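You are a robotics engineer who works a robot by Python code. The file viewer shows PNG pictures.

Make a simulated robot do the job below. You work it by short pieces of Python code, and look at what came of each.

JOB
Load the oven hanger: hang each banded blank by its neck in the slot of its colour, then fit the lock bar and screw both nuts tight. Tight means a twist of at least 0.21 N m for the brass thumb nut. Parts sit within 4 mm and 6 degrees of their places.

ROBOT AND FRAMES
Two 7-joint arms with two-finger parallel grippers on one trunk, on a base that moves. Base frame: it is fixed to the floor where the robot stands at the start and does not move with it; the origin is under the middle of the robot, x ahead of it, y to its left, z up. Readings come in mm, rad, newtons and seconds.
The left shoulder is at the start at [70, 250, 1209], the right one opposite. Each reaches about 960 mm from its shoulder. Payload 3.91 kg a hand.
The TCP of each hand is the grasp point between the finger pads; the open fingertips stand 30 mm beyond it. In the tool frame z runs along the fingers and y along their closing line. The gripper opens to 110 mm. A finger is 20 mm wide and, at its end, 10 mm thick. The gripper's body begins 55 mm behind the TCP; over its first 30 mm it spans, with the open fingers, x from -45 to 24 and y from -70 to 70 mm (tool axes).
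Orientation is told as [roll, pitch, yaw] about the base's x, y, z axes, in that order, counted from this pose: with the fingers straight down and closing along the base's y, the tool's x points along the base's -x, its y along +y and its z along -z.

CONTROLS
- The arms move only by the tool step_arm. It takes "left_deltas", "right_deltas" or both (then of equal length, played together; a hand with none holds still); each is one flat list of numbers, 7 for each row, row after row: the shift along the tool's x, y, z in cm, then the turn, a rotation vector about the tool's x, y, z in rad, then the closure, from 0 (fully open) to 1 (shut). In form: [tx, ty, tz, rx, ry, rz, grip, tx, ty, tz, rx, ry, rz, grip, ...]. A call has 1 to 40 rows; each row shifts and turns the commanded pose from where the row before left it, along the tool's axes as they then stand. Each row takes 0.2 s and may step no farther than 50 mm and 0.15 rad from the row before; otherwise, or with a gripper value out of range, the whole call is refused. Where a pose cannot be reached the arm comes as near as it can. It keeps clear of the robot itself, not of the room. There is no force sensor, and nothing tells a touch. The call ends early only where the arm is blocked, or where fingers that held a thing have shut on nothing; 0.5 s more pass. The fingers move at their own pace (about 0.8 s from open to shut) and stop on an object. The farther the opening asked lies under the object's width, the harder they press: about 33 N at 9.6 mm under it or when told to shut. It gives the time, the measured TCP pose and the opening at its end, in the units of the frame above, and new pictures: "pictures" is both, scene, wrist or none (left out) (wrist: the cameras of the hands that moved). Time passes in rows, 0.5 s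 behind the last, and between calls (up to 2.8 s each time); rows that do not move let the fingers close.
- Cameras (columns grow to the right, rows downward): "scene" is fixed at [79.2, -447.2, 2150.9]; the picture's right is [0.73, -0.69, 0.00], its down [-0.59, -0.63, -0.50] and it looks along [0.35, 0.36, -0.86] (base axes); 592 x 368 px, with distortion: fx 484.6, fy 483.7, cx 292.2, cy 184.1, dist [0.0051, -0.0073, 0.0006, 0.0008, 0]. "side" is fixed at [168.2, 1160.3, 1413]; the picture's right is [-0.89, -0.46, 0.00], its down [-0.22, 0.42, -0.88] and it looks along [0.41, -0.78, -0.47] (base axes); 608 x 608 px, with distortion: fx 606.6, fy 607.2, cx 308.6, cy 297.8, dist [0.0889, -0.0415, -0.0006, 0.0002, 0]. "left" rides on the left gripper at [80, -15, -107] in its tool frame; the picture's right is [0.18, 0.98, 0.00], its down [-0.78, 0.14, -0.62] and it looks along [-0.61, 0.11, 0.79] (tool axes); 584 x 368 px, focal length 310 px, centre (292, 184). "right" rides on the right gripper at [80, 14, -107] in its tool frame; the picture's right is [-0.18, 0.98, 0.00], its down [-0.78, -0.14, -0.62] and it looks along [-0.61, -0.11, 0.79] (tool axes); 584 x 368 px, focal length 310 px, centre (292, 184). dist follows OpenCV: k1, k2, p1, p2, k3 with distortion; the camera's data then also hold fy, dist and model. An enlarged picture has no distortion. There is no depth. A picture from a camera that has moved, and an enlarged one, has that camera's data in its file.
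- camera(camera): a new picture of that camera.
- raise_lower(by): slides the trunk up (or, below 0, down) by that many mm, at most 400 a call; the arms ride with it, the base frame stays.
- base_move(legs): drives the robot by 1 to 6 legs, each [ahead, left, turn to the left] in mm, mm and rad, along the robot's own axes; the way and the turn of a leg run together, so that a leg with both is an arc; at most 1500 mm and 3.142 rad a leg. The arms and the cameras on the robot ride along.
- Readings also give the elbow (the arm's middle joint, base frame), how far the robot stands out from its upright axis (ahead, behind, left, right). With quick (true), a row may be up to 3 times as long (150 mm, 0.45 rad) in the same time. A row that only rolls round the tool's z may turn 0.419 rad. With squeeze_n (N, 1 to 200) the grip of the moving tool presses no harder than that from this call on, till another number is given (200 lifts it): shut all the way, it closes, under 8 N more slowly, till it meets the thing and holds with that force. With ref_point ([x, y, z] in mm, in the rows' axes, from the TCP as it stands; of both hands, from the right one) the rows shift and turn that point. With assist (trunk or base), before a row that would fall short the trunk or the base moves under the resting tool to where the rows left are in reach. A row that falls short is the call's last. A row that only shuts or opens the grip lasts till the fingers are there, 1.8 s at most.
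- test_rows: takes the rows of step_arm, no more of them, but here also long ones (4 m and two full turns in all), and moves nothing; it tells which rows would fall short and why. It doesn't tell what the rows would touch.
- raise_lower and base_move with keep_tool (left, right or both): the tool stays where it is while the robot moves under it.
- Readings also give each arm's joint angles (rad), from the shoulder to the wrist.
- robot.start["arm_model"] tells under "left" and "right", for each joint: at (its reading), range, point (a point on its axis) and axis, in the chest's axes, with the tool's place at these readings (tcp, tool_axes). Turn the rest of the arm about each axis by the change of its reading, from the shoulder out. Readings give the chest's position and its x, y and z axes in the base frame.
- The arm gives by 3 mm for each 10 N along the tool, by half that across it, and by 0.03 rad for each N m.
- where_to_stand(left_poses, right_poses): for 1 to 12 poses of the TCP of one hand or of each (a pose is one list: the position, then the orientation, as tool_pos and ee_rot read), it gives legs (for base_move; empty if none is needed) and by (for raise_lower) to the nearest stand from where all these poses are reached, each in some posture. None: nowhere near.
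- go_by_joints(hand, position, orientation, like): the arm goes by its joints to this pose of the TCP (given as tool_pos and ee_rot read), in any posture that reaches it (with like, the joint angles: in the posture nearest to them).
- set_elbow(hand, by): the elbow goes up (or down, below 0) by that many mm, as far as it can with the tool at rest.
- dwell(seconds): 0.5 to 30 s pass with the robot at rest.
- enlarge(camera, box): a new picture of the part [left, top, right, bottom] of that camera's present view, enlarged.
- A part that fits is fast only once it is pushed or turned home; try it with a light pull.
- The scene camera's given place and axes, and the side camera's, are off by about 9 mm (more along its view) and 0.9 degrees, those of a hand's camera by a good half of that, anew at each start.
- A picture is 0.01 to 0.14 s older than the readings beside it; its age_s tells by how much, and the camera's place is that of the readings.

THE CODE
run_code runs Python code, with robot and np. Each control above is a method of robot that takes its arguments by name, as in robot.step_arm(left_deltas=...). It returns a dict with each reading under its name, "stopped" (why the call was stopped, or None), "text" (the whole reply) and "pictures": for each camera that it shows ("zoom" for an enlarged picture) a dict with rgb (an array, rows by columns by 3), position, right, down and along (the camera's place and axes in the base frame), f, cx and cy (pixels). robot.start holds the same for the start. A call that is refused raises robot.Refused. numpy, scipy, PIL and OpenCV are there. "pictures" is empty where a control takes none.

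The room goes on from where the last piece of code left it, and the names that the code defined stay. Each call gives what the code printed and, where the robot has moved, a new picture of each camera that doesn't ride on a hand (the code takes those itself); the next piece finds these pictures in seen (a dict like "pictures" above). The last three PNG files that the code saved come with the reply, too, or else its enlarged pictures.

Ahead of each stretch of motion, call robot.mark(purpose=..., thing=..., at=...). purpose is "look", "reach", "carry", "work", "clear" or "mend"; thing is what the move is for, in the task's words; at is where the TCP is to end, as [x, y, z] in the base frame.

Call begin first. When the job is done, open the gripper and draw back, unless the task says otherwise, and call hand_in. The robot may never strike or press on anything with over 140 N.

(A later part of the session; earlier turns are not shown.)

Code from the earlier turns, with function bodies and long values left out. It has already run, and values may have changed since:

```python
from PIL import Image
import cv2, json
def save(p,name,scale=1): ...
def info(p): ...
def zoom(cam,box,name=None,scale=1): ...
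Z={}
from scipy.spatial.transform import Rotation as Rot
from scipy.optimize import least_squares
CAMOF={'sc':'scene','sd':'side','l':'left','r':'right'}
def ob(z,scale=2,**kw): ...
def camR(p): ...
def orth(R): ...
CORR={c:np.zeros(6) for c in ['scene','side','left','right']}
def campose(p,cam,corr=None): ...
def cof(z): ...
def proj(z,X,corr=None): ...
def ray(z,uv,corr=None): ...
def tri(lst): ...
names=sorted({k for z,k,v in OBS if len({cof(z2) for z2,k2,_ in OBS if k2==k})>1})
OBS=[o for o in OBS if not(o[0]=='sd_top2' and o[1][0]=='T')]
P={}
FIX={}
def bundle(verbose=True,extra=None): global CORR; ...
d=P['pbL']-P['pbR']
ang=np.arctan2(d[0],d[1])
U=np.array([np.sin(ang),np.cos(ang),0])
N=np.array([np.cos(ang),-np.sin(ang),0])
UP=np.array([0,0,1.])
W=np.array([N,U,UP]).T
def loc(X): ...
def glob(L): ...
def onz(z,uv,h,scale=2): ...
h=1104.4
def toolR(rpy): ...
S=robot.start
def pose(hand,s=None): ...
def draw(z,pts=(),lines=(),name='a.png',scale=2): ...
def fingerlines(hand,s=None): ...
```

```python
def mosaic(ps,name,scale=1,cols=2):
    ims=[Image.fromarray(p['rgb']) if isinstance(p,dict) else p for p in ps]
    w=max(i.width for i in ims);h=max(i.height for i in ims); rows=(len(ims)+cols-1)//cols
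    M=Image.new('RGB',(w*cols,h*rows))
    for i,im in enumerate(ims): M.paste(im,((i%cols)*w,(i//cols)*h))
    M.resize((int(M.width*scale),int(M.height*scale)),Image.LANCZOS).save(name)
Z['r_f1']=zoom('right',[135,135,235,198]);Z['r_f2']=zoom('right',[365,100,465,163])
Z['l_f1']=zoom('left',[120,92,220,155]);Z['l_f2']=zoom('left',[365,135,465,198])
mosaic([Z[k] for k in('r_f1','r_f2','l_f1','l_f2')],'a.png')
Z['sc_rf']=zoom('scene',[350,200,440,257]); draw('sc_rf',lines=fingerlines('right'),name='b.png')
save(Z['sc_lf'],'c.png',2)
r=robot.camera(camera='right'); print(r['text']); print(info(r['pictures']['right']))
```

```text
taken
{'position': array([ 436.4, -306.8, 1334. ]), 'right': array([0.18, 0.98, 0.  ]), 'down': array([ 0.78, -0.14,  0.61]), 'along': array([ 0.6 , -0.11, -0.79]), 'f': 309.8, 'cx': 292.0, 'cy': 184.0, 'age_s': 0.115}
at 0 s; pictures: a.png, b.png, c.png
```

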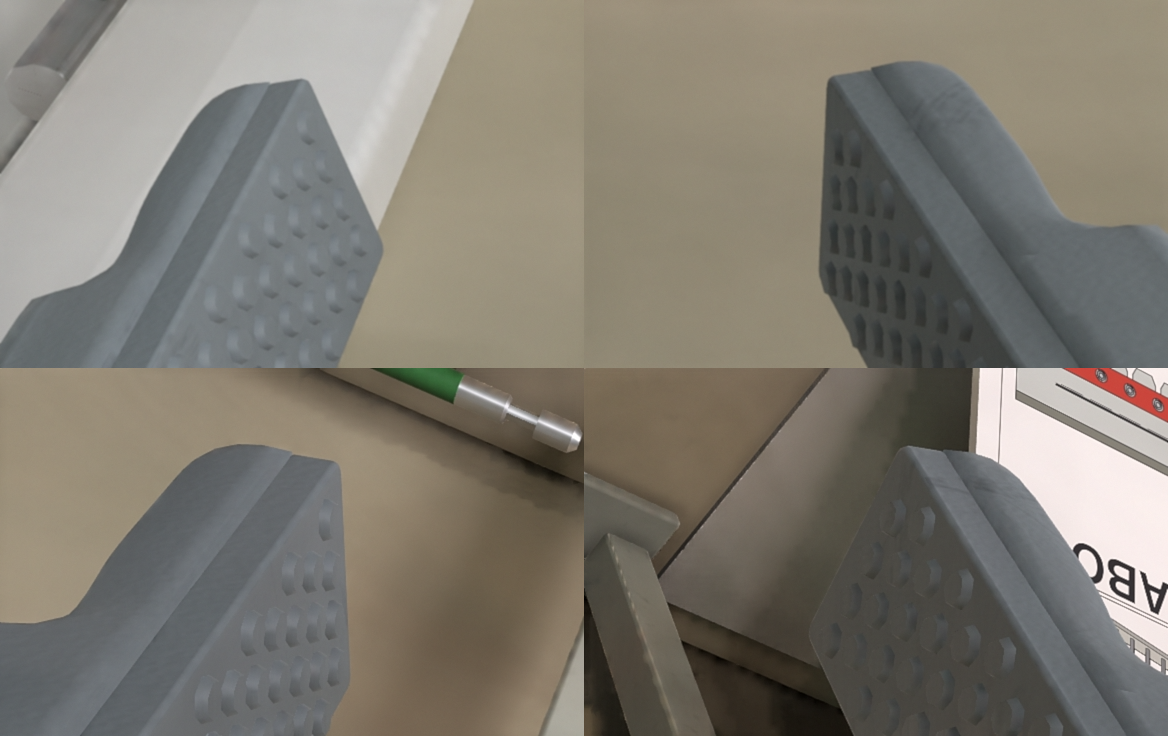

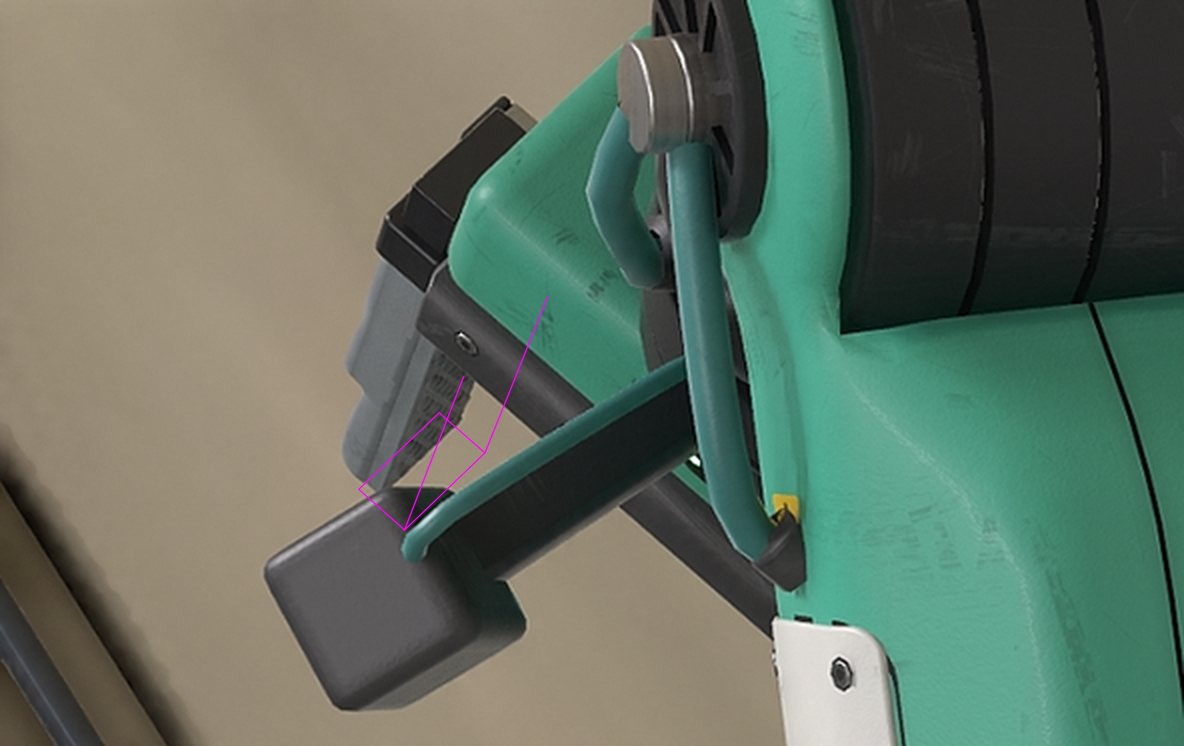

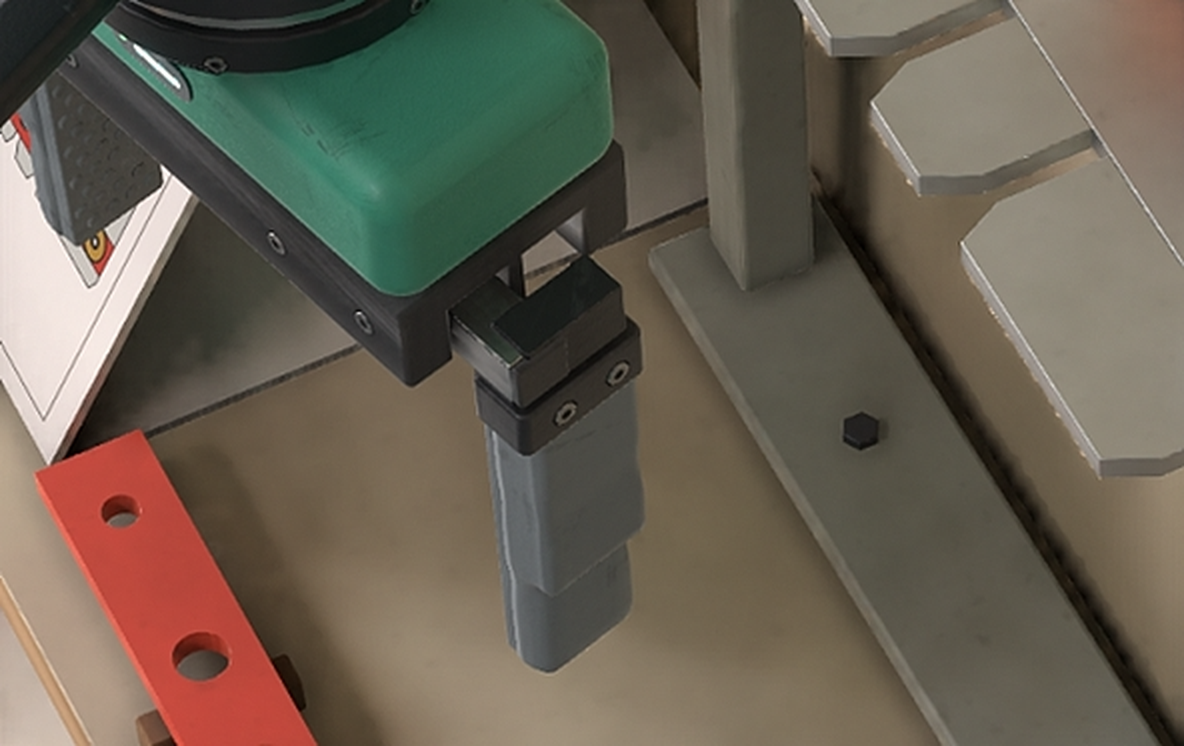

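```python
def addfing(tag,hand,s):
    p,R=pose(hand,s); g=s[hand+'_finger_gap']/2
    for a,sy in(('p',1),('m',-1)):
        for b,sx in(('p',1),('m',-1)):
            FIX[f'{tag}{a}{b}']=(p+R@np.array([10*sx,sy*g,30]),0.4)
addfing('R0','right',S); addfing('L0','left',S)
ob('r_f1',1,R0mp=(306,77),R0mm=(385,250)); ob('r_f2',1,R0pp=(244,76),R0pm=(234,280))
ob('l_f1',1,L0mp=(340,94),L0mm=(351,319)); ob('l_f2',1,L0pp=(319,77),L0pm=(223,269))
ob('sc_lf',L0pp=(80,247),L0pm=(163,185),L0mp=(508,645)); ob('sc_rf',R0pp=(383,493))
ob('sd_f',R0mm=(744,838),R0mp=(848,843))
bundle(False)
d=P['pbL']-P['pbR']; ang=np.arctan2(d[0],d[1]); print(np.degrees(ang))
U=np.array([np.sin(ang),np.cos(ang),0]); N=np.array([np.cos(ang),-np.sin(ang),0]); W=np.array([N,U,UP]).T
for k in FIX:
    if k in P: print(k,P[k]-FIX[k][0])
for k in P: print(k,loc(P[k]),end=' | ')
```

```text
scene [ 3.22 -6.06  0.1 ] [-0.1  -0.14  0.09] sd [1.89 1.18 1.16] [0.06 0.09 0.05]
side [ 0.11 -1.22  3.79] [ 0.08 -0.53  0.23] sd [1.32 1.18 1.57] [0.05 0.06 0.06]
left [-3.58 -2.38 12.8 ] [ 0.12 -0.   -0.26] sd [0.36 0.29 0.39] [0.07 0.08 0.05]
right [-0.92 -1.32 -0.36] [ 0.31 -0.65 -0.1 ] sd [0.32 0.31 0.51] [0.09 0.07 0.05]
  res sc_lf L0pp [-1.45  1.34]
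  res sc_rf R0pp [-0.23  2.09]
16.039931265526235
R0pp [0.39 0.35 0.14]
R0pm [-0.06  0.23  0.03]
R0mp [ 0.04 -0.08 -0.01]
R0mm [-0.36 -0.24 -0.35]
L0pp [0.16 0.47 0.16]
L0pm [-0.18  0.5   0.28]
L0mp [ 0.21 -0.64 -0.15]
L0mm [-0.23 -0.55 -0.01]
T2l [ 553.35  467.01 1098.58] | T2r [ 553.53  447.85 1098.47] | T3l [ 553.44  430.91 1098.62] | T3r [ 553.51  411.72 1098.44] | T4l [ 553.68  394.67 1098.57] | T4r [ 553.6   375.68 1098.59] | T5l [ 553.57  358.76 1098.65] | T5r [ 553.6   339.67 1098.66] | T6l [ 553.57  322.82 1098.6 ] | T6r [ 553.81  303.75 1098.55] | T7l [ 553.75  286.77 1098.48] | T7r [ 553.16  233.36 1098.75] | b1 [462.93 511.77 718.49] | b2 [463.17 475.65 718.5 ] | b3 [463.22 439.6  718.43] | b4 [463.36 403.48 718.39] | b5 [463.43 367.47 718.44] | b6 [463.43 331.41 718.51] | b7 [463.45 295.39 718.57] | bcLf [449.06 578.52 718.19] | bcLw [476.92 578.57 718.14] | bcRf [449.6  228.68 718.42] | bcRw [477.46 228.35 718.35] | bl_br [ 616.88  390.36 1112.93] | bl_tl [ 616.97  416.65 1140.83] | boltL [635.24 503.88 708.67] | boltR [635.75 303.59 708.65] | bsL [462.88 558.95 718.46] | bsR [463.6  248.47 718.49] | e_blue [ 459.58 -171.74  723.02] | e_green [ 637.97 -171.47  723.  ] | e_orange [ 608.04 -171.58  723.03] | e_purple [ 517.81 -171.53  722.98] | e_red [ 578.34 -171.52  722.91] | e_white [ 547.82 -171.5   722.98] | e_yellow [ 487.81 -171.67  723.  ] | gr_br [ 616.82  426.4  1112.99] | gr_tl [ 616.91  452.66 1140.8 ] | nutA [515.87 251.63 717.37] | nutB [513.58 404.03 717.33] | or_bl [ 616.96  344.57 1112.82] | or_br [ 616.99  318.19 1112.9 ] | or_tl [ 617.26  344.47 1140.85] | or_tr [ 617.12  318.16 1140.97] | pbL [ 648.1   578.13 1098.59] | pbR [ 648.1  228.3 1098.8] | pur_bl [ 617.04  308.54 1112.85] | pur_br [ 617.23  282.03 1112.98] | pur_tl [ 616.94  308.49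 1140.87] | pur_tr [ 617.12  282.23 1141.01] | red_bl [ 616.5   525.29 1112.96] | red_br [ 616.65  498.67 1112.95] | red_tl [ 616.7   524.79 1140.88] | red_tr [ 617.05  498.29 1140.78] | seamR [ 587.09  228.68 1098.59] | spot1 [635.56 361.13 706.35] | spot2 [628.44 363.91 706.37] | studL [ 583.02  558.75 1126.85] | t_blue [459.61 212.06 722.77] | t_green [637.31 212.61 723.11] | t_orange [607.37 212.42 723.23] | t_purple [517.25 212.39 723.07] | t_red [577.27 212.36 723.26] | t_white [547.02 212.51 723.21] | t_yellow [487.23 212.4  722.97] | wh_br [ 617.    354.15 1112.89] | ye_bl [ 616.58  489.21 1112.9 ] | ye_br [ 616.81  462.54 1112.89] | ye_tl [ 616.92  488.81 1140.84] | ye_tr [ 616.98  462.3  1140.85] | L0mm [ 449.13  216.59 1155.98] | L0mp [ 430.37  211.08 1155.86] | L0pm [ 418.39  323.3  1156.27] | L0pp [ 399.51  317.82 1156.17] | R0mm [ 609.84 -217.35 1195.55] | R0mp [ 590.96 -222.61 1195.89] | R0pm [ 579.63 -111.2  1195.93] | R0pp [ 560.81 -116.48 1196.04] |
at 0 s; pictures: none, as the robot has not moved
```

```python
AM=robot.start['arm_model']
def fk(hand,q,s=None):
    s=s or S; m=AM[hand]; Rr=np.eye(3); t=np.zeros(3); pts=[];axs=[]
    for i in range(7):
        a=np.array(m['axis'][i]);a/=np.linalg.norm(a); p=np.array(m['point'][i])
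        pts.append(Rr@p+t);axs.append(Rr@a)
        Ri=Rot.from_rotvec(a*(q[i]-m['at'][i])).as_matrix()
        t=t+Rr@(p-Ri@p); Rr=Rr@Ri
    C=np.array(s['chest axes']).T; c=np.array(s['chest position'])
    return C@(Rr@np.array(m['tcp'])+t)+c, C@Rr@np.array(m['tool_axes']).T, np.array(pts)@C.T+c, np.array(axs)@C.T
def ikstep(hand,q,p,R,it=30,s=None):
    q=np.array(q,float); lo,hi=np.array(AM[hand]['range']).T
    for _ in range(it):
        p0,R0,pts,axs=fk(hand,q,s); e=np.r_[(p-p0)/1000,Rot.from_matrix(R@R0.T).as_rotvec()*0.3]
        if np.linalg.norm(e)<1e-5: break
        J=np.r_[np.cross(axs,p0-pts).T/1000,axs.T*0.3]
        dq=J.T@np.linalg.solve(J@J.T+1e-5*np.eye(6),e)
        act=((q+dq>hi)|(q+dq<lo))
        if act.any():
            J[:,act]=0; dq=J.T@np.linalg.solve(J@J.T+1e-4*np.eye(6),e)
        q=np.clip(q+dq*min(1,0.2/np.abs(dq).max()),lo,hi)
    return q,np.linalg.norm(e)*1000
def frame(x,z):
    z=np.array(z,float);z/=np.linalg.norm(z); x=np.array(x,float); x=x-z*(x@z); x/=np.linalg.norm(x); return np.array([x,np.cross(z,x),z]).T
def slerp(R0,R1,t): return R0@Rot.from_rotvec(t*Rot.from_matrix(R0.T@R1).as_rotvec()).as_matrix()
def line(p0,R0,p1,R1,dp=40,dr=0.12,n=None):
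    n=n or max(1,int(np.ceil(max(np.linalg.norm(p1-p0)/dp,Rot.from_matrix(R0.T@R1).magnitude()/dr))))
    return [(p0+(p1-p0)*k/n,slerp(R0,R1,k/n)) for k in range(1,n+1)]
def sim(hand,q,path,show=True):
    Q=[];E=[]
    for p,R,*_ in path:
        q,e=ikstep(hand,q,p,R);Q.append(q);E.append(e)
    if show: print(' q',q,'maxerr %.1f'%max(E),'elbow',loc(fk(hand,q)[2][3]),'maxdq %.2f'%(np.abs(np.diff(Q,axis=0)).max() if len(Q)>1 else 0))
    return q
tl=np.radians(35)
for sg in(1,-1):
    print('cam toward head' if sg==1 else 'cam toward tail')
    Rp=frame(sg*U,N*np.sin(tl)-UP*np.cos(tl)); Rh=frame(sg*UP,N)
    q=S['left_joint angles']; p,R=pose('left')
    for n_,u_ in((459.6,403),(487,475),(517,295),(577,511),(637,439)):
        pp=glob([n_,75,723])-22*Rp[:,2]; q=sim('left',q,line(p,R,pp,Rp))
        ph=glob([583,u_,978])-22*Rh[:,2]; q=sim('left',q,line(pp,Rp,ph,Rh)); p,R=ph,Rh
Z['sc_wall']=zoom('scene',[340,270,460,368],'a.png',2)
Z['sd_wall']=zoom('side',[330,380,490,540],'b.png',2)
```

```text
cam toward head
 q [ 1.22  0.16 -2.12  1.85 -2.77  1.25 -2.83] maxerr 0.0 elbow [ 341.27  405.69 1063.82] maxdq 0.09
 q [ 1.93  0.09 -2.57  2.12 -2.86  1.82 -3.  ] maxerr 276.4 elbow [ 356.51  387.56 1334.  ] maxdq 0.14
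 q [ 1.37  0.05 -2.26  1.78 -2.67  1.12 -2.7 ] maxerr 241.9 elbow [ 371.05  372.66 1117.3 ] maxdq 0.07
 q [ 1.88  0.19 -2.57  2.03 -2.86  1.81 -3.  ] maxerr 310.7 elbow [ 346.24  427.54 1313.83] maxdq 0.09
 q [ 1.4   0.03 -2.27  1.7  -2.62  1.05 -2.73] maxerr 274.3 elbow [ 375.71  364.5  1127.14] maxdq 0.09
 q [ 2.03 -0.09 -2.54  2.21 -2.84  1.78 -2.98] maxerr 234.5 elbow [ 360.42  314.97 1370.94] maxdq 0.07
 q [ 1.43 -0.02 -2.28  1.53 -2.52  0.91 -2.81] maxerr 205.4 elbow [ 382.94  345.5  1139.35] maxdq 0.10
 q [ 1.85  0.25 -2.57  1.97 -2.86  1.78 -3.  ] maxerr 327.4 elbow [ 339.22  447.61 1302.04] maxdq 0.08
 q [ 1.42 -0.07 -2.28  1.33 -2.4   0.79 -2.96] maxerr 290.3 elbow [ 386.48  325.65 1137.24] maxdq 0.09
 q [ 1.92  0.12 -2.54  2.12 -2.81  1.85 -3.  ] maxerr 301.5 elbow [ 352.85  401.36 1329.4 ] maxdq 0.09
cam toward tail
 q [ 1.04  0.24 -1.92  1.85 -2.85  1.32  0.1 ] maxerr 0.0 elbow [ 298.83  427.26 1005.15] maxdq 0.37
 q [ 2.06  0.35 -2.57  2.04 -2.86  1.26 -0.77] maxerr 166.0 elbow [ 292.44  477.36 1371.26] maxdq 0.15
 q [ 1.37  0.05 -2.26  1.78 -2.67  1.12  0.44] maxerr 144.6 elbow [ 371.07  372.69 1117.42] maxdq 0.12
 q [ 0.17  0.57 -0.2   1.87 -2.71  0.32 -2.96] maxerr 146.7 elbow [ 13.94 485.08 879.22] maxdq 2.42
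 q [-0.11 -0.28 -0.18  1.71 -2.83  0.99 -2.01] maxerr 140.3 elbow [  7.51 143.11 826.27] maxdq 0.20
 q [ 0.15  0.32 -0.31  2.02 -2.83  0.49 -3.  ] maxerr 145.4 elbow [ 38.37 397.51 835.82] maxdq 0.32
 q [ 0.97  0.18 -1.67  1.53 -2.78  1.17 -0.22] maxerr 146.9 elbow [297.04 398.97 982.47] maxdq 1.76
 q [ 0.2   0.7  -0.25  1.82 -2.72  0.24 -2.82] maxerr 151.1 elbow [  6.95 524.77 909.93] maxdq 2.37
 q [ 0.24 -0.35 -0.13  1.3  -2.86  0.93 -1.97] maxerr 140.2 elbow [140.4  155.69 849.64] maxdq 0.26
 q [ 0.15  0.46 -0.18  1.92 -2.77  0.38 -3.  ] maxerr 141.3 elbow [ 20.7  448.61 857.39] maxdq 0.27
at 0 s; pictures: a.png, b.png
```

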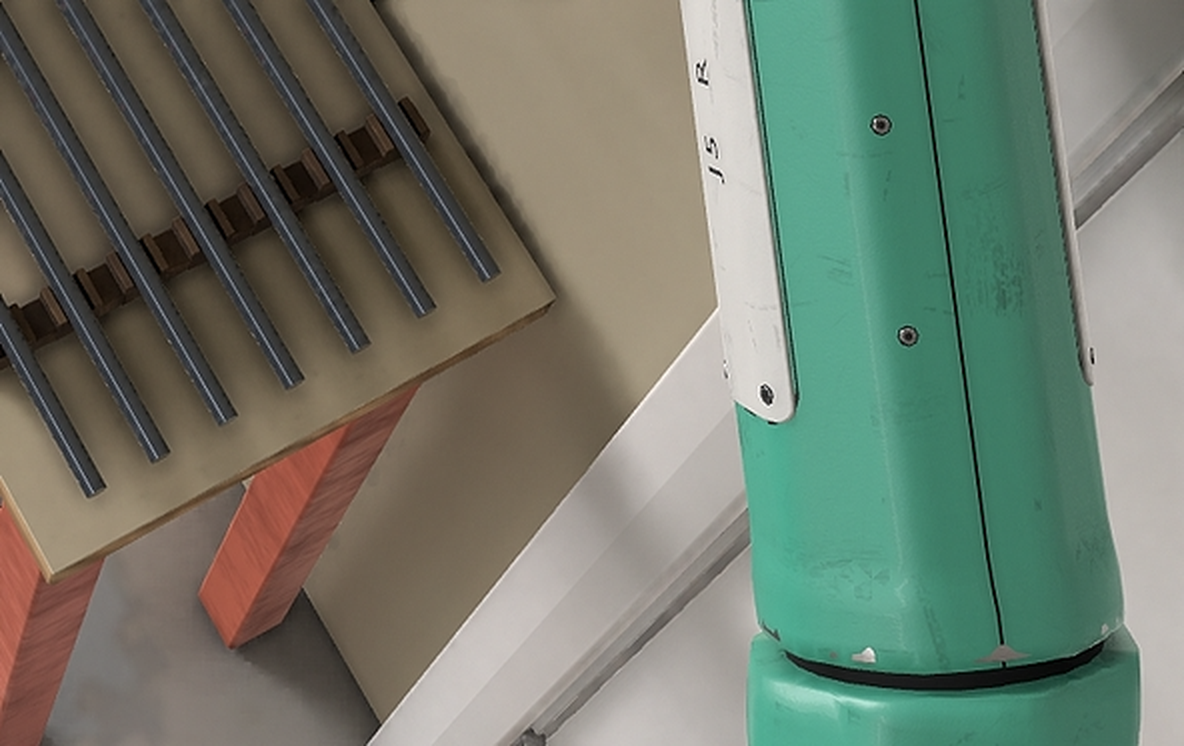

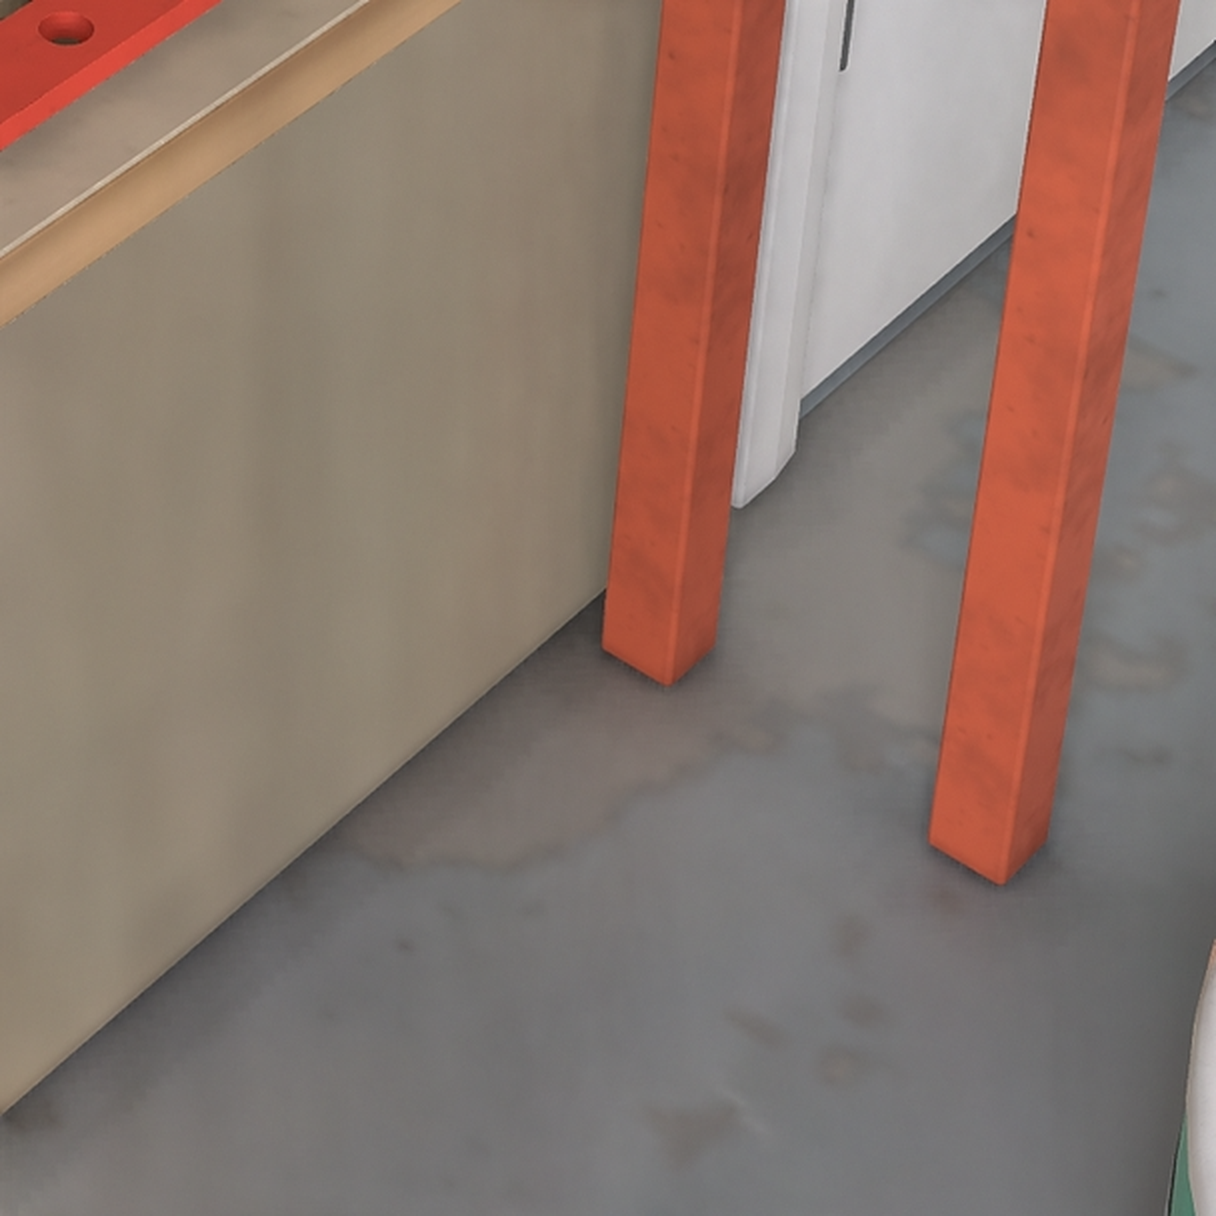

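```python
for z,uv in [('sc_wall',(303,590)),('sc_wall',(381,724)),('sd_wall',(0,1115)),('sd_wall',(606,588))]: print(loc(onz(z,uv,0)))
rng=np.random.default_rng(0)
def sols(hand,p,R,s=None,n=40):
    lo,hi=np.array(AM[hand]['range']).T; out=[]
    for _ in range(n):
        q,e=ikstep(hand,rng.uniform(lo,hi),p,R,80,s)
        if e<0.1: out.append((fk(hand,q,s)[2][3],q))
    out.sort(key=lambda a:(a[1][5]>0,a[0][2])); res=[]
    for e,q in out:
        if not res or np.abs(q-res[-1][1]).max()>0.3: res.append((e,q))
    return res
for hand in('left','right'):
    Rp=frame(U,N*np.sin(tl)-UP*np.cos(tl)); Rh=frame(UP,N)
    for nm,p,R in(('pick',glob([547,75,723])-22*Rp[:,2],Rp),('pick0',glob([487,75,745]),frame(U,-UP)),('hang',glob([583,403,978])-22*N,Rh)):
        print(hand,nm)
        for e,q in sols(hand,p,R): print('   ',loc(e),q)
```

```text
[ 664.61 -154.67    0.  ]
[ 665.31 -236.      0.  ]
[666.31 230.34   0.  ]
[ 666.72 -160.18    0.  ]
left pick
code14:22: RuntimeWarning: divide by zero encountered in scalar divide
  q=np.clip(q+dq*min(1,0.2/np.abs(dq).max()),lo,hi)
    [104.1  244.59 823.51] [ 0.21 -0.07 -0.75  1.62 -0.19 -1.28 -1.07]
    [287.98 409.49 977.5 ] [ 0.95  0.21 -1.69  1.62 -2.81  1.22  2.97]
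    [ 348.14  393.9  1068.84] [ 1.23  0.13 -2.04  1.62 -2.66  1.09 -3.  ]
left pick0
    [162.97 231.04 845.53] [ 0.35 -0.15 -0.69  1.5   0.12 -1.87 -1.12]
    [263.63 370.67 931.08] [ 0.79  0.13 -1.3   1.5   0.79 -1.62 -0.61]
    [129.25 128.31 854.35] [ 0.2  -0.4  -0.4   1.5   2.86  1.84  1.7 ]
    [296.4  390.05 976.38] [ 0.94  0.16 -1.51  1.5  -2.19  1.49  2.64]
    [ 343.68  393.77 1058.11] [ 1.19  0.13 -1.84  1.5  -1.94  1.25  2.77]
left hang
    [ 58.42 288.9  814.66] [ 0.12  0.03  0.08  1.96  0.66 -0.61  2.59]
    [130.04 154.06 846.18] [ 0.21 -0.37  0.4   1.96  0.76 -0.9   2.11]
    [ 31.94 545.26 931.34] [ 0.33  0.75 -0.61  1.96 -0.42 -0.46 -1.94]
    [ 52.91 592.51 994.48] [ 0.55  0.91 -0.93  1.96 -0.63 -0.58 -1.55]
    [  97.25  627.51 1087.62] [ 1.01  1.   -1.53  1.96 -0.74 -0.78 -1.17]
    [ 167.9   621.66 1197.75] [ 1.57  0.89 -2.25  1.96 -0.74 -1.03 -0.83]
    [ 216.24  591.66 1256.92] [ 1.78  0.73 -2.56  1.96 -0.69 -1.18 -0.63]
    [ 42.37 573.9  965.9 ] [ 0.44  0.85 -0.78  1.96  2.58  0.53  1.44]
right pick
    [ 151.42 -160.26  813.93] [ 0.03 -0.12 -0.44  1.77 -0.48 -1.38  2.26]
    [ 441.98 -289.69  959.72] [ 0.83  0.43 -1.54  1.77  0.24 -1.51 -2.99]
    [ 496.69 -259.64 1038.76] [ 1.12  0.39 -1.9   1.77  0.43 -1.41 -2.72]
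    [ 149.19 -157.91  814.22] [ 0.03 -0.12 -0.44  1.77  2.65  1.37 -0.89]
    [ 475.21 -276.46 1003.1 ] [ 0.99  0.42 -1.74  1.77 -2.79  1.46  0.3 ]
    [ 529.66 -175.31 1149.27] [ 1.45  0.2  -2.34  1.77 -2.5   1.21  0.78]
right pick0
    [ 356.91 -267.21  878.27] [ 0.51  0.31 -0.93  1.71  0.59 -1.77  2.81]
    [ 519.88 -255.55 1099.06] [ 1.29  0.4  -1.96  1.71  1.21 -1.13 -2.99]
    [156.8  -64.81 841.4 ] [ 0.12 -0.36 -0.16  1.71  2.79  1.88 -1.19]
    [ 371.57 -274.21  889.59] [ 0.56  0.34 -1.    1.71 -2.49  1.74 -0.29]
    [ 520.79 -254.17 1101.85] [ 1.3   0.4  -1.98  1.71 -1.92  1.12  0.16]
    [ 532.33 -161.53 1216.65] [ 1.63  0.16 -2.44  1.71 -1.65  0.71  0.27]
right hang
at 0 s; pictures: none, as the robot has not moved
```

```python
import warnings; warnings.filterwarnings('ignore')
def rows_from(p,R,path):
    out=[]
    for p1,R1,g in path:
        out+=list(R.T@(p1-p)/10)+list(Rot.from_matrix(R.T@R1).as_rotvec())+[float(g)]; p,R=p1,R1
    return [float(a) for a in out]
Rp=frame(U,N*np.sin(tl)-UP*np.cos(tl)); Rh=frame(UP,N)
p,R=pose('left')
pre=glob([459.6,70,723])-(22+90)*Rp[:,2]
path=[(pre,Rp,0.8),(glob([459.6,70,723])-22*Rp[:,2],Rp,.8),(glob([459.6,70,800]),Rp,1),(glob([510,403,978]),Rh,1)]
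print(robot.test_rows(left_deltas=rows_from(p,R,path))['text'])
q0=np.array(S['left_joint angles'])
for e,q in sols('left',pre,Rp,n=120):
    if q[5]>0: continue
    T=np.array([fk('left',q0+(q-q0)*t)[0] for t in np.linspace(0,1,11)]); dd=(T[-1]-T[0]);dd/=np.linalg.norm(dd)
    print(loc(e),q,'dev',np.linalg.norm(np.cross(T-T[0],dd),axis=1).max(),'max n',loc(T)[:,0].max(),'min u',loc(T)[:,1].min())
```

```text
left hand would fall short: row 4 (row 4: joint 3, 5 at its end (1 is at the shoulder); short by 210.0 mm and 0.977 rad; another posture of the arm reaches the last pose; with assist the robot looks for a place from which the rows are in reach)
[ 30.02 285.06 811.1 ] [ 0.06  0.08 -0.93  2.1  -0.27 -1.58 -0.97] dev 242.96901675799242 max n 533.546933910899 min u -2.0478137045493052
[-32.78 180.73 817.96] [-0.17 -0.13 -0.73  2.1  -0.42 -1.46 -1.29] dev 259.0562702948291 max n 530.3627662183709 min u -17.052804416405422
[ 95.4  356.51 833.37] [ 0.29  0.21 -1.14  2.1  -0.12 -1.63 -0.69] dev 235.01617269434735 max n 532.4514815081385 min u 1.5123584821675047
[-58.64 111.55 841.54] [-0.3  -0.29 -0.62  2.1  -0.5  -1.37 -1.48] dev 272.04676718433797 max n 529.8319395197566 min u -29.06888065008795
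[143.74 394.32 861.73] [ 0.46  0.27 -1.29  2.1  -0.01 -1.64 -0.51] dev 232.5068334050023 max n 528.8237662262047 min u 0.02232488098327977
[ 295.21  438.42 1009.39] [ 1.05  0.28 -1.84  2.1   0.32 -1.55  0.1 ] dev 239.47873097533434 max n 493.36314881283107 min u -34.73542138761122
[ 367.66  393.19 1132.51] [ 1.41  0.11 -2.17  2.1   0.49 -1.38  0.48] dev 254.4891097877138 max n 447.7500726876693 min u -75.04701506647689
[ 394.47  314.39 1227.19] [ 1.65 -0.11 -2.39  2.1   0.58 -1.2   0.8 ] dev 270.03092802934947 max n 419.30016766058674 min u -104.4401910494654
at 0 s; pictures: scene, side
```

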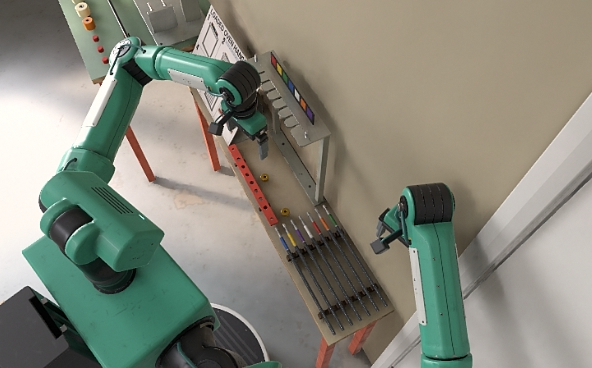

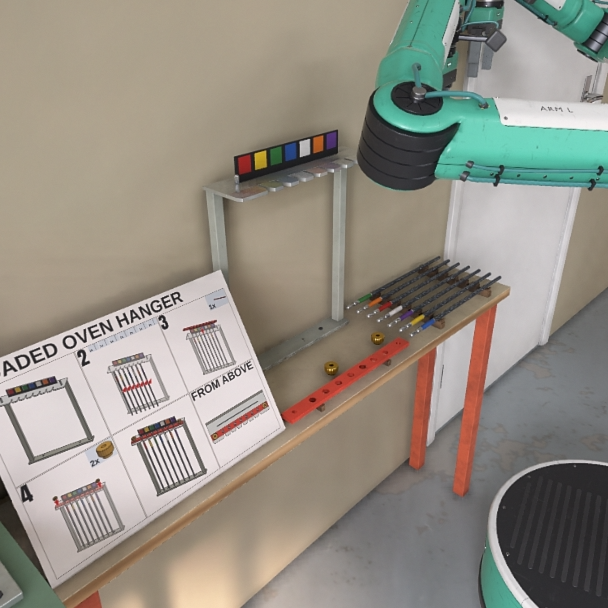

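```python
from scipy.optimize import minimize
qe,_=ikstep('left',[1.2,0.2,-2.0,2.1,0.4,-1.5,0.25],pre,Rp,100); print(qe)
ts=np.linspace(0,1,25)
def bez(x,t):
    a=q0+(qe-q0)/3+x[:7]; b=q0+2*(qe-q0)/3+x[7:]
    t=np.asarray(t)[:,None]; return (1-t)**3*q0+3*t*(1-t)**2*a+3*t*t*(1-t)*b+t**3*qe
lo,hi=np.array(AM['left']['range']).T
def cost(x):
    Q=bez(x,ts); F=[fk('left',q) for q in Q]; r=[]
    for i in range(len(Q)-1):
        r+=list((F[i+1][0]-F[i][0])/150)+list(Rot.from_matrix(F[i][1].T@F[i+1][1]).as_rotvec())+list(0.5*(Q[i+1]-Q[i]))
    for q,f in zip(Q,F):
        r.append(max(0,loc(f[0])[0]-440)/30); r.append(max(0,loc(f[2][5])[0]-440)/30); r+=list(np.maximum(0,lo+0.25-q)[:5]*5)
    return np.array(r)
s=least_squares(cost,np.zeros(14))
Q=bez(s.x,np.linspace(0,1,27)); off=p-fk('left',q0)[0]
flip=[]
for i,q in enumerate(Q[1:]):
    f=fk('left',q); t=(i+1)/26; flip.append((f[0]+off*(1-t),orth(f[1]),0.78*min(1,t*1.5)))
    print(loc(flip[-1][0]),loc(f[1][:,2]),loc(f[2][3]),q)
rw=np.array(rows_from(p,R,flip)).reshape(-1,7); print(np.linalg.norm(rw[:,:3],axis=1).max(),np.linalg.norm(rw[:,3:6],axis=1).max())
print(robot.test_rows(left_deltas=rows_from(p,R,flip+path[1:]))['text'])
```

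```text
[ 1.2   0.22 -1.99  2.1   0.39 -1.49  0.26]
[ 423.23  260.23 1171.28] [-0.05 -0.07 -1.  ] [ 238.92  574.7  1262.75] [ 1.72  0.68 -1.32  1.98 -1.24  1.8  -1.64]
[ 421.74  253.2  1155.87] [-0.09 -0.15 -0.98] [ 227.55  580.36 1277.1 ] [ 1.78  0.71 -1.45  1.98 -1.16  1.66 -1.55]
[ 420.24  245.71 1140.23] [-0.12 -0.24 -0.96] [ 217.5   584.85 1288.09] [ 1.83  0.73 -1.56  1.98 -1.09  1.53 -1.46]
[ 418.9   237.53 1124.62] [-0.13 -0.33 -0.94] [ 209.1   588.31 1296.23] [ 1.86  0.75 -1.67  1.99 -1.02  1.39 -1.38]
[ 417.84  228.66 1109.22] [-0.14 -0.42 -0.9 ] [ 202.53  590.89 1301.95] [ 1.89  0.76 -1.76  2.   -0.96  1.26 -1.29]
[ 417.05  219.2  1094.09] [-0.13 -0.5  -0.86] [ 197.9   592.65 1305.63] [ 1.92  0.77 -1.85  2.02 -0.9   1.12 -1.21]
[ 416.52  209.34 1079.26] [-0.1  -0.58 -0.81] [ 195.25  593.67 1307.53] [ 1.93  0.78 -1.94  2.04 -0.84  0.99 -1.14]
[ 416.17  199.28 1064.71] [-0.07 -0.65 -0.76] [ 194.58  593.97 1307.87] [ 1.94  0.78 -2.01  2.06 -0.79  0.85 -1.06]
[ 415.96  189.25 1050.39] [-0.03 -0.7  -0.71] [ 195.81  593.56 1306.77] [ 1.94  0.77 -2.07  2.08 -0.73  0.71 -0.99]
[ 415.82  179.44 1036.25] [ 0.02 -0.75 -0.67] [ 198.89  592.44 1304.3 ] [ 1.93  0.77 -2.13  2.11 -0.68  0.58 -0.92]
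[ 415.7   170.02 1022.21] [ 0.08 -0.78 -0.62] [ 203.7   590.58 1300.46] [ 1.91  0.75 -2.18  2.13 -0.63  0.45 -0.85]
[ 415.57  161.13 1008.17] [ 0.14 -0.8  -0.59] [ 210.1   587.93 1295.23] [ 1.89  0.74 -2.22  2.15 -0.58  0.31 -0.78]
[415.4  152.85 994.06] [ 0.21 -0.8  -0.56] [ 217.93  584.45 1288.53] [ 1.87  0.72 -2.26  2.18 -0.53  0.18 -0.71]
[415.17 145.23 979.8 ] [ 0.27 -0.8  -0.54] [ 227.    580.07 1280.3 ] [ 1.84  0.7  -2.28  2.2  -0.48  0.04 -0.64]
[414.87 138.28 965.34] [ 0.34 -0.78 -0.52] [ 237.09  574.7  1270.44] [ 1.8   0.67 -2.3   2.22 -0.43 -0.09 -0.57]
[414.46 131.95 950.65] [ 0.4  -0.75 -0.52] [ 247.94  568.26 1258.87] [ 1.76  0.64 -2.31  2.24 -0.37 -0.22 -0.51]
[413.95 126.16 935.74] [ 0.46 -0.72 -0.53] [ 259.27  560.66 1245.54] [ 1.72  0.61 -2.31  2.25 -0.31 -0.35 -0.44]
[413.32 120.76 920.66] [ 0.51 -0.67 -0.54] [ 270.76  551.79 1230.41] [ 1.67  0.58 -2.31  2.26 -0.25 -0.48 -0.37]
[412.54 115.61 905.5 ] [ 0.56 -0.61 -0.56] [ 282.1   541.56 1213.52] [ 1.62  0.54 -2.3   2.26 -0.19 -0.61 -0.3 ]
[411.58 110.51 890.4 ] [ 0.6  -0.54 -0.58] [ 292.92  529.88 1194.93] [ 1.57  0.5  -2.28  2.26 -0.12 -0.74 -0.23]
[410.39 105.27 875.54] [ 0.63 -0.47 -0.61] [ 302.91  516.68 1174.8 ] [ 1.51  0.46 -2.25  2.25 -0.05 -0.87 -0.15]
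[408.86  99.67 861.17] [ 0.66 -0.39 -0.65] [ 311.72  501.91 1153.33] [ 1.45  0.42 -2.21  2.24  0.02 -1.   -0.07]
[406.84  93.52 847.55] [ 0.66 -0.3  -0.69] [ 319.05  485.51 1130.8 ] [ 1.39  0.37 -2.17  2.22  0.11 -1.12  0.  ]
[404.11  86.64 835.  ] [ 0.65 -0.2  -0.73] [ 324.66  467.51 1107.55] [ 1.33  0.32 -2.12  2.19  0.2  -1.24  0.09]
[400.39  78.85 823.92] [ 0.63 -0.1  -0.77] [ 328.34  447.92 1083.96] [ 1.27  0.27 -2.06  2.15  0.29 -1.37  0.17]
[395.36  70.   814.75] [ 0.57  0.   -0.82] [ 329.96  426.83 1060.46] [ 1.2   0.22 -1.99  2.1   0.39 -1.49  0.26]
1.785975401689402 0.19587581017302336
left hand would fall short: row 22, 23, 24, 25, 26, 27, 28, 29 (row 22: joint 5 at its end (1 is at the shoulder); short by 7.0 mm and 0.087 rad; another posture of the arm reaches the last pose; with assist the robot looks for a place from which the rows are in reach)
at 0 s; pictures: scene, side
```

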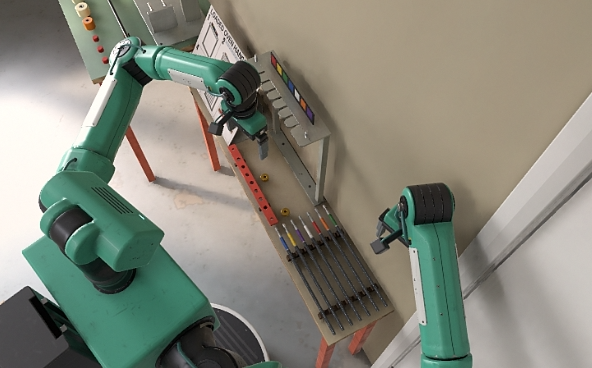

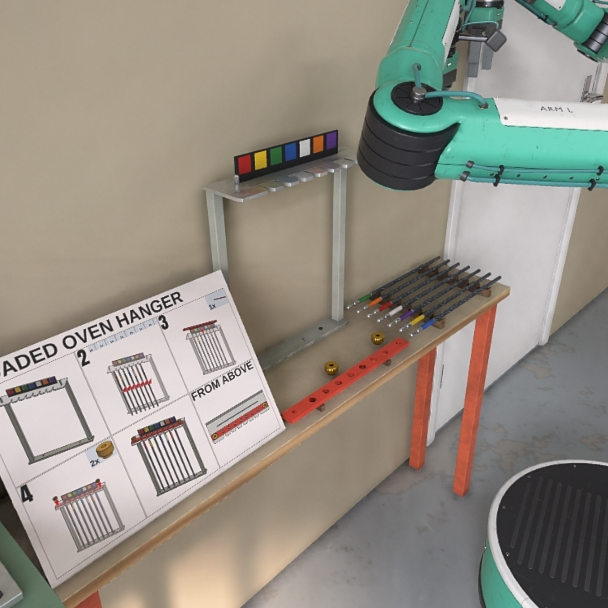

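```python
HP=np.array([[x,y,z] for x in(-45,24) for y in(-70,70) for z in(-55,-110)]+[[0,65,30],[0,-65,30],[108,-15,-118],[88,-15,-98]])
for k in (16,18,20,21,22,23,24,25,26):
    q=Q[k]; F=[fk('left',q0+(q-q0)*t) for t in np.linspace(0,1,21)]; T=np.array([f[0] for f in F]); dd=(T[-1]-T[0]);dd/=np.linalg.norm(dd)
    H=np.concatenate([f[0]+HP@f[1].T for f in F])
    print(k,'dev %.0f'%np.linalg.norm(np.cross(T-T[0],dd),axis=1).max(),'hand max',loc(H).max(0),'min',loc(H).min(0))
q=Q[22]; p_,R_=fk('left',q)[:2]
for n_,u_ in((459.6,403),(487,475),(517,295),(547,367),(577,511),(607,331),(637,439)):
    pp=glob([n_,70,723])-22*Rp[:,2]; q=sim('left',q,line(p_,R_,pp,Rp))
    ph=glob([583,u_,978])-22*Rh[:,2]; q=sim('left',q,line(pp,Rp,ph,Rh)); p_,R_=ph,Rh
```

```text
16 dev 99 hand max [ 487.03  345.57 1306.58] min [296.87  39.85 894.77]
18 dev 129 hand max [ 486.25  345.57 1306.58] min [293.87   5.62 858.17]
20 dev 161 hand max [ 486.53  345.57 1306.58] min [295.81 -27.28 823.98]
21 dev 177 hand max [ 486.99  345.57 1306.58] min [285.67 -42.28 808.22]
22 dev 192 hand max [ 487.71  345.57 1306.58] min [277.2  -56.65 793.61]
23 dev 207 hand max [ 488.82  345.57 1306.58] min [271.6  -68.91 780.42]
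24 dev 221 hand max [ 490.56  345.57 1306.58] min [269.16 -79.83 768.96]
25 dev 234 hand max [ 502.38  345.57 1306.58] min [270.18 -88.93 759.63]
26 dev 246 hand max [ 518.21  345.57 1306.58] min [274.92 -94.67 752.89]
 q [ 1.14  0.19 -2.03  1.84  0.34 -1.29  0.22] maxerr 0.0 elbow [ 324.85  413.05 1036.25] maxdq 0.07
 q [ 1.75  0.76 -2.52  1.96 -0.7  -1.16 -0.67] maxerr 0.0 elbow [ 207.96  598.12 1247.61] maxdq 0.12
 q [ 0.99  0.24 -1.82  1.77  0.29 -1.3  -0.01] maxerr 0.0 elbow [289.99 421.12 988.09] maxdq 0.10
 q [ 1.73  0.93 -2.46  1.87 -0.86 -0.97 -0.59] maxerr 0.0 elbow [ 150.75  628.61 1233.41] maxdq 0.14
 q [ 1.01  0.21 -1.8   1.7   0.33 -1.25 -0.04] maxerr 0.0 elbow [299.55 413.95 995.9 ] maxdq 0.13
 q [ 1.74  0.49 -2.51  2.03 -0.48 -1.4  -0.73] maxerr 0.0 elbow [ 291.49  527.99 1255.  ] maxdq 0.08
 q [ 1.03  0.19 -1.79  1.61  0.38 -1.19 -0.08] maxerr 0.0 elbow [ 308.14  405.33 1002.21] maxdq 0.08
 q [ 1.74  0.68 -2.51  2.   -0.63 -1.24 -0.7 ] maxerr 0.0 elbow [ 234.2   580.31 1248.42] maxdq 0.11
 q [ 1.05  0.16 -1.78  1.52  0.42 -1.14 -0.13] maxerr 0.0 elbow [ 317.    395.   1008.72] maxdq 0.10
 q [ 1.69  1.01 -2.39  1.82 -0.95 -0.87 -0.54] maxerr 0.0 elbow [ 123.04  639.43 1221.66] maxdq 0.16
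 q [ 1.07  0.12 -1.77  1.43  0.46 -1.09 -0.17] maxerr 0.0 elbow [ 325.94  382.78 1015.32] maxdq 0.15
 q [ 1.74  0.59 -2.51  2.02 -0.56 -1.32 -0.72] maxerr 0.0 elbow [ 263.17  556.42 1251.68] maxdq 0.10
 q [ 1.09  0.08 -1.76  1.32  0.51 -1.03 -0.22] maxerr 0.0 elbow [ 334.26  368.43 1021.01] maxdq 0.10
 q [ 1.73  0.86 -2.47  1.92 -0.78 -1.05 -0.65] maxerr 0.0 elbow [ 174.19  617.85 1236.12] maxdq 0.13
at 0 s; pictures: none, as the robot has not moved
```

```python
def rpy(R): return [float(a) for a in Rot.from_matrix(R@np.diag([-1,1,-1.])).as_euler('xyz')]
def fl(v): return [float(a) for a in v]
robot.mark(purpose='reach',thing='blue blank',at=fl(glob([459.6,70,723])-22*Rp[:,2]))
f=fk('left',Q[19])
S=robot.go_by_joints(hand='left',position=fl(f[0]),orientation=rpy(orth(f[1])),like=fl(Q[19]))
print(S['text']); print(f[0],rpy(orth(f[1])))
CMD={'left':(f[0],orth(f[1])),'right':pose('right')}
print(robot.test_rows(left_deltas=rows_from(*pose('left'),path))['text'])
```

```text
time_s: 4.5
left_tool_pos: [427.4, -2.5, 906.3]
left_ee_rot: [0.93, 0.363, -2.931]
left_finger_gap: 110.0
left_joint angles: [1.599, 0.559, -2.271, 2.274, -0.161, -0.623, -0.353]
left_elbow: [418.8, 448.4, 1204.4]
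right_tool_pos: [516.2, -322.6, 1225.8]
right_ee_rot: [0.002, 0.0, 0.0]
right_finger_gap: 109.9
right_joint angles: [1.754, 1.002, -1.232, 1.855, -1.319, 2.007, -2.215]
right_elbow: [295.3, -576.1, 1257.2]
trunk travel left (down, up): [-644.0, 296.0]
robot x, y, heading: [-2.2, -0.6, -0.003]
stands out: [573.0, 290.0, 531.0, 659.0]
chest position: [3.6, -0.8, 1207.6]
chest axes: [[1.0, 0.0, -0.0036], [0.0, 1.0, 0.0007], [0.0036, -0.0007, 1.0]]
[427.01  -2.86 906.27] [0.9322902996574123, 0.3601763752656171, -2.9323213096274903]
every row is in reach
at 4 s; pictures: scene, side
```

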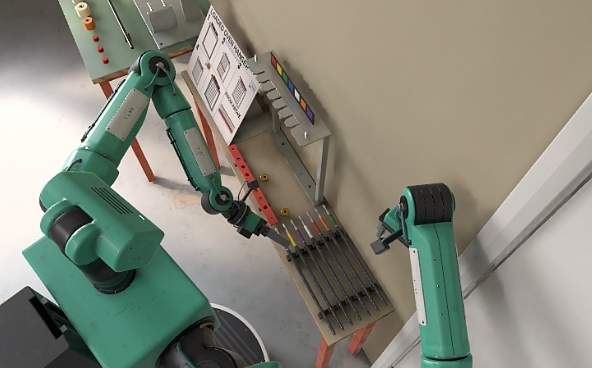

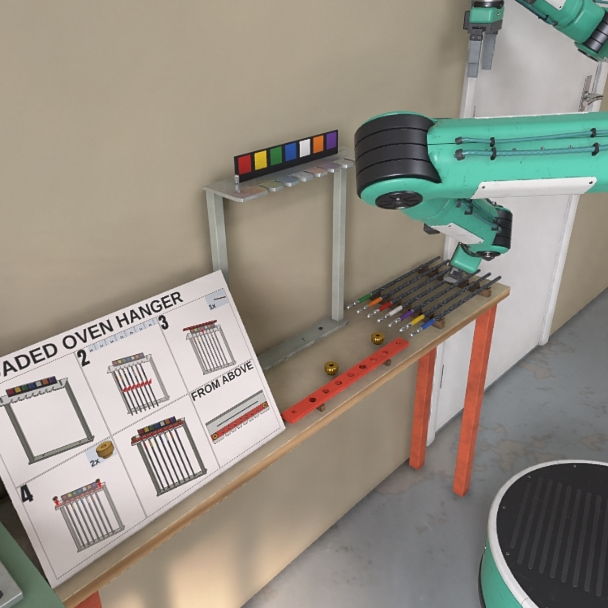

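```python
def zoomat(cam,X,w,key,name=None,scale=2,**kw):
    pre_={'scene':'sc','side':'sd','left':'l','right':'r'}[cam]
    p=robot.camera(camera=cam)['pictures'][cam] if cam in('left','right') else robot.start['pictures'][cam]
    Z[pre_+'_tmp']=p; uv=proj(pre_+'_tmp',X); H_,W_=p['rgb'].shape[:2]; h=w*H_/W_
    x0=min(max(uv[0]-w/2,0),W_-w); y0=min(max(uv[1]-h/2,0),H_-h)
    Z[key]=zoom(cam,[int(x0),int(y0),int(x0+w),int(y0+h)])
    if name: draw(key,name=name,scale=scale,**kw)
    return Z[key]
S1=S
Z['l_1']=robot.camera(camera='left')['pictures']['left']; draw('l_1',pts=[P[k] for k in P if k[:2] in('t_','e_')],lines=fingerlines('left'),name='a.png')
p,R=pose('left'); zoomat('scene',p,90,'sc_1','b.png',lines=fingerlines('left'))
zoomat('side',p,100,'sd_1','c.png',lines=fingerlines('left'));
print(R.T@(Z['l_1']['position']-p), R.T@camR(Z['l_1']))
p,R=pose('left',robot.start); print(R.T@(Z['l_top']['position']-p), R.T@camR(Z['l_top']))
```

```text
[  81.41  -15.46 -107.14] [[ 0.18 -0.77 -0.61]
 [ 0.98  0.14  0.11]
 [-0.   -0.62  0.79]]
[  80.72  -14.52 -107.32] [[ 0.18 -0.78 -0.61]
 [ 0.98  0.14  0.11]
 [-0.   -0.62  0.79]]
at 4 s; pictures: a.png, b.png, c.png
```

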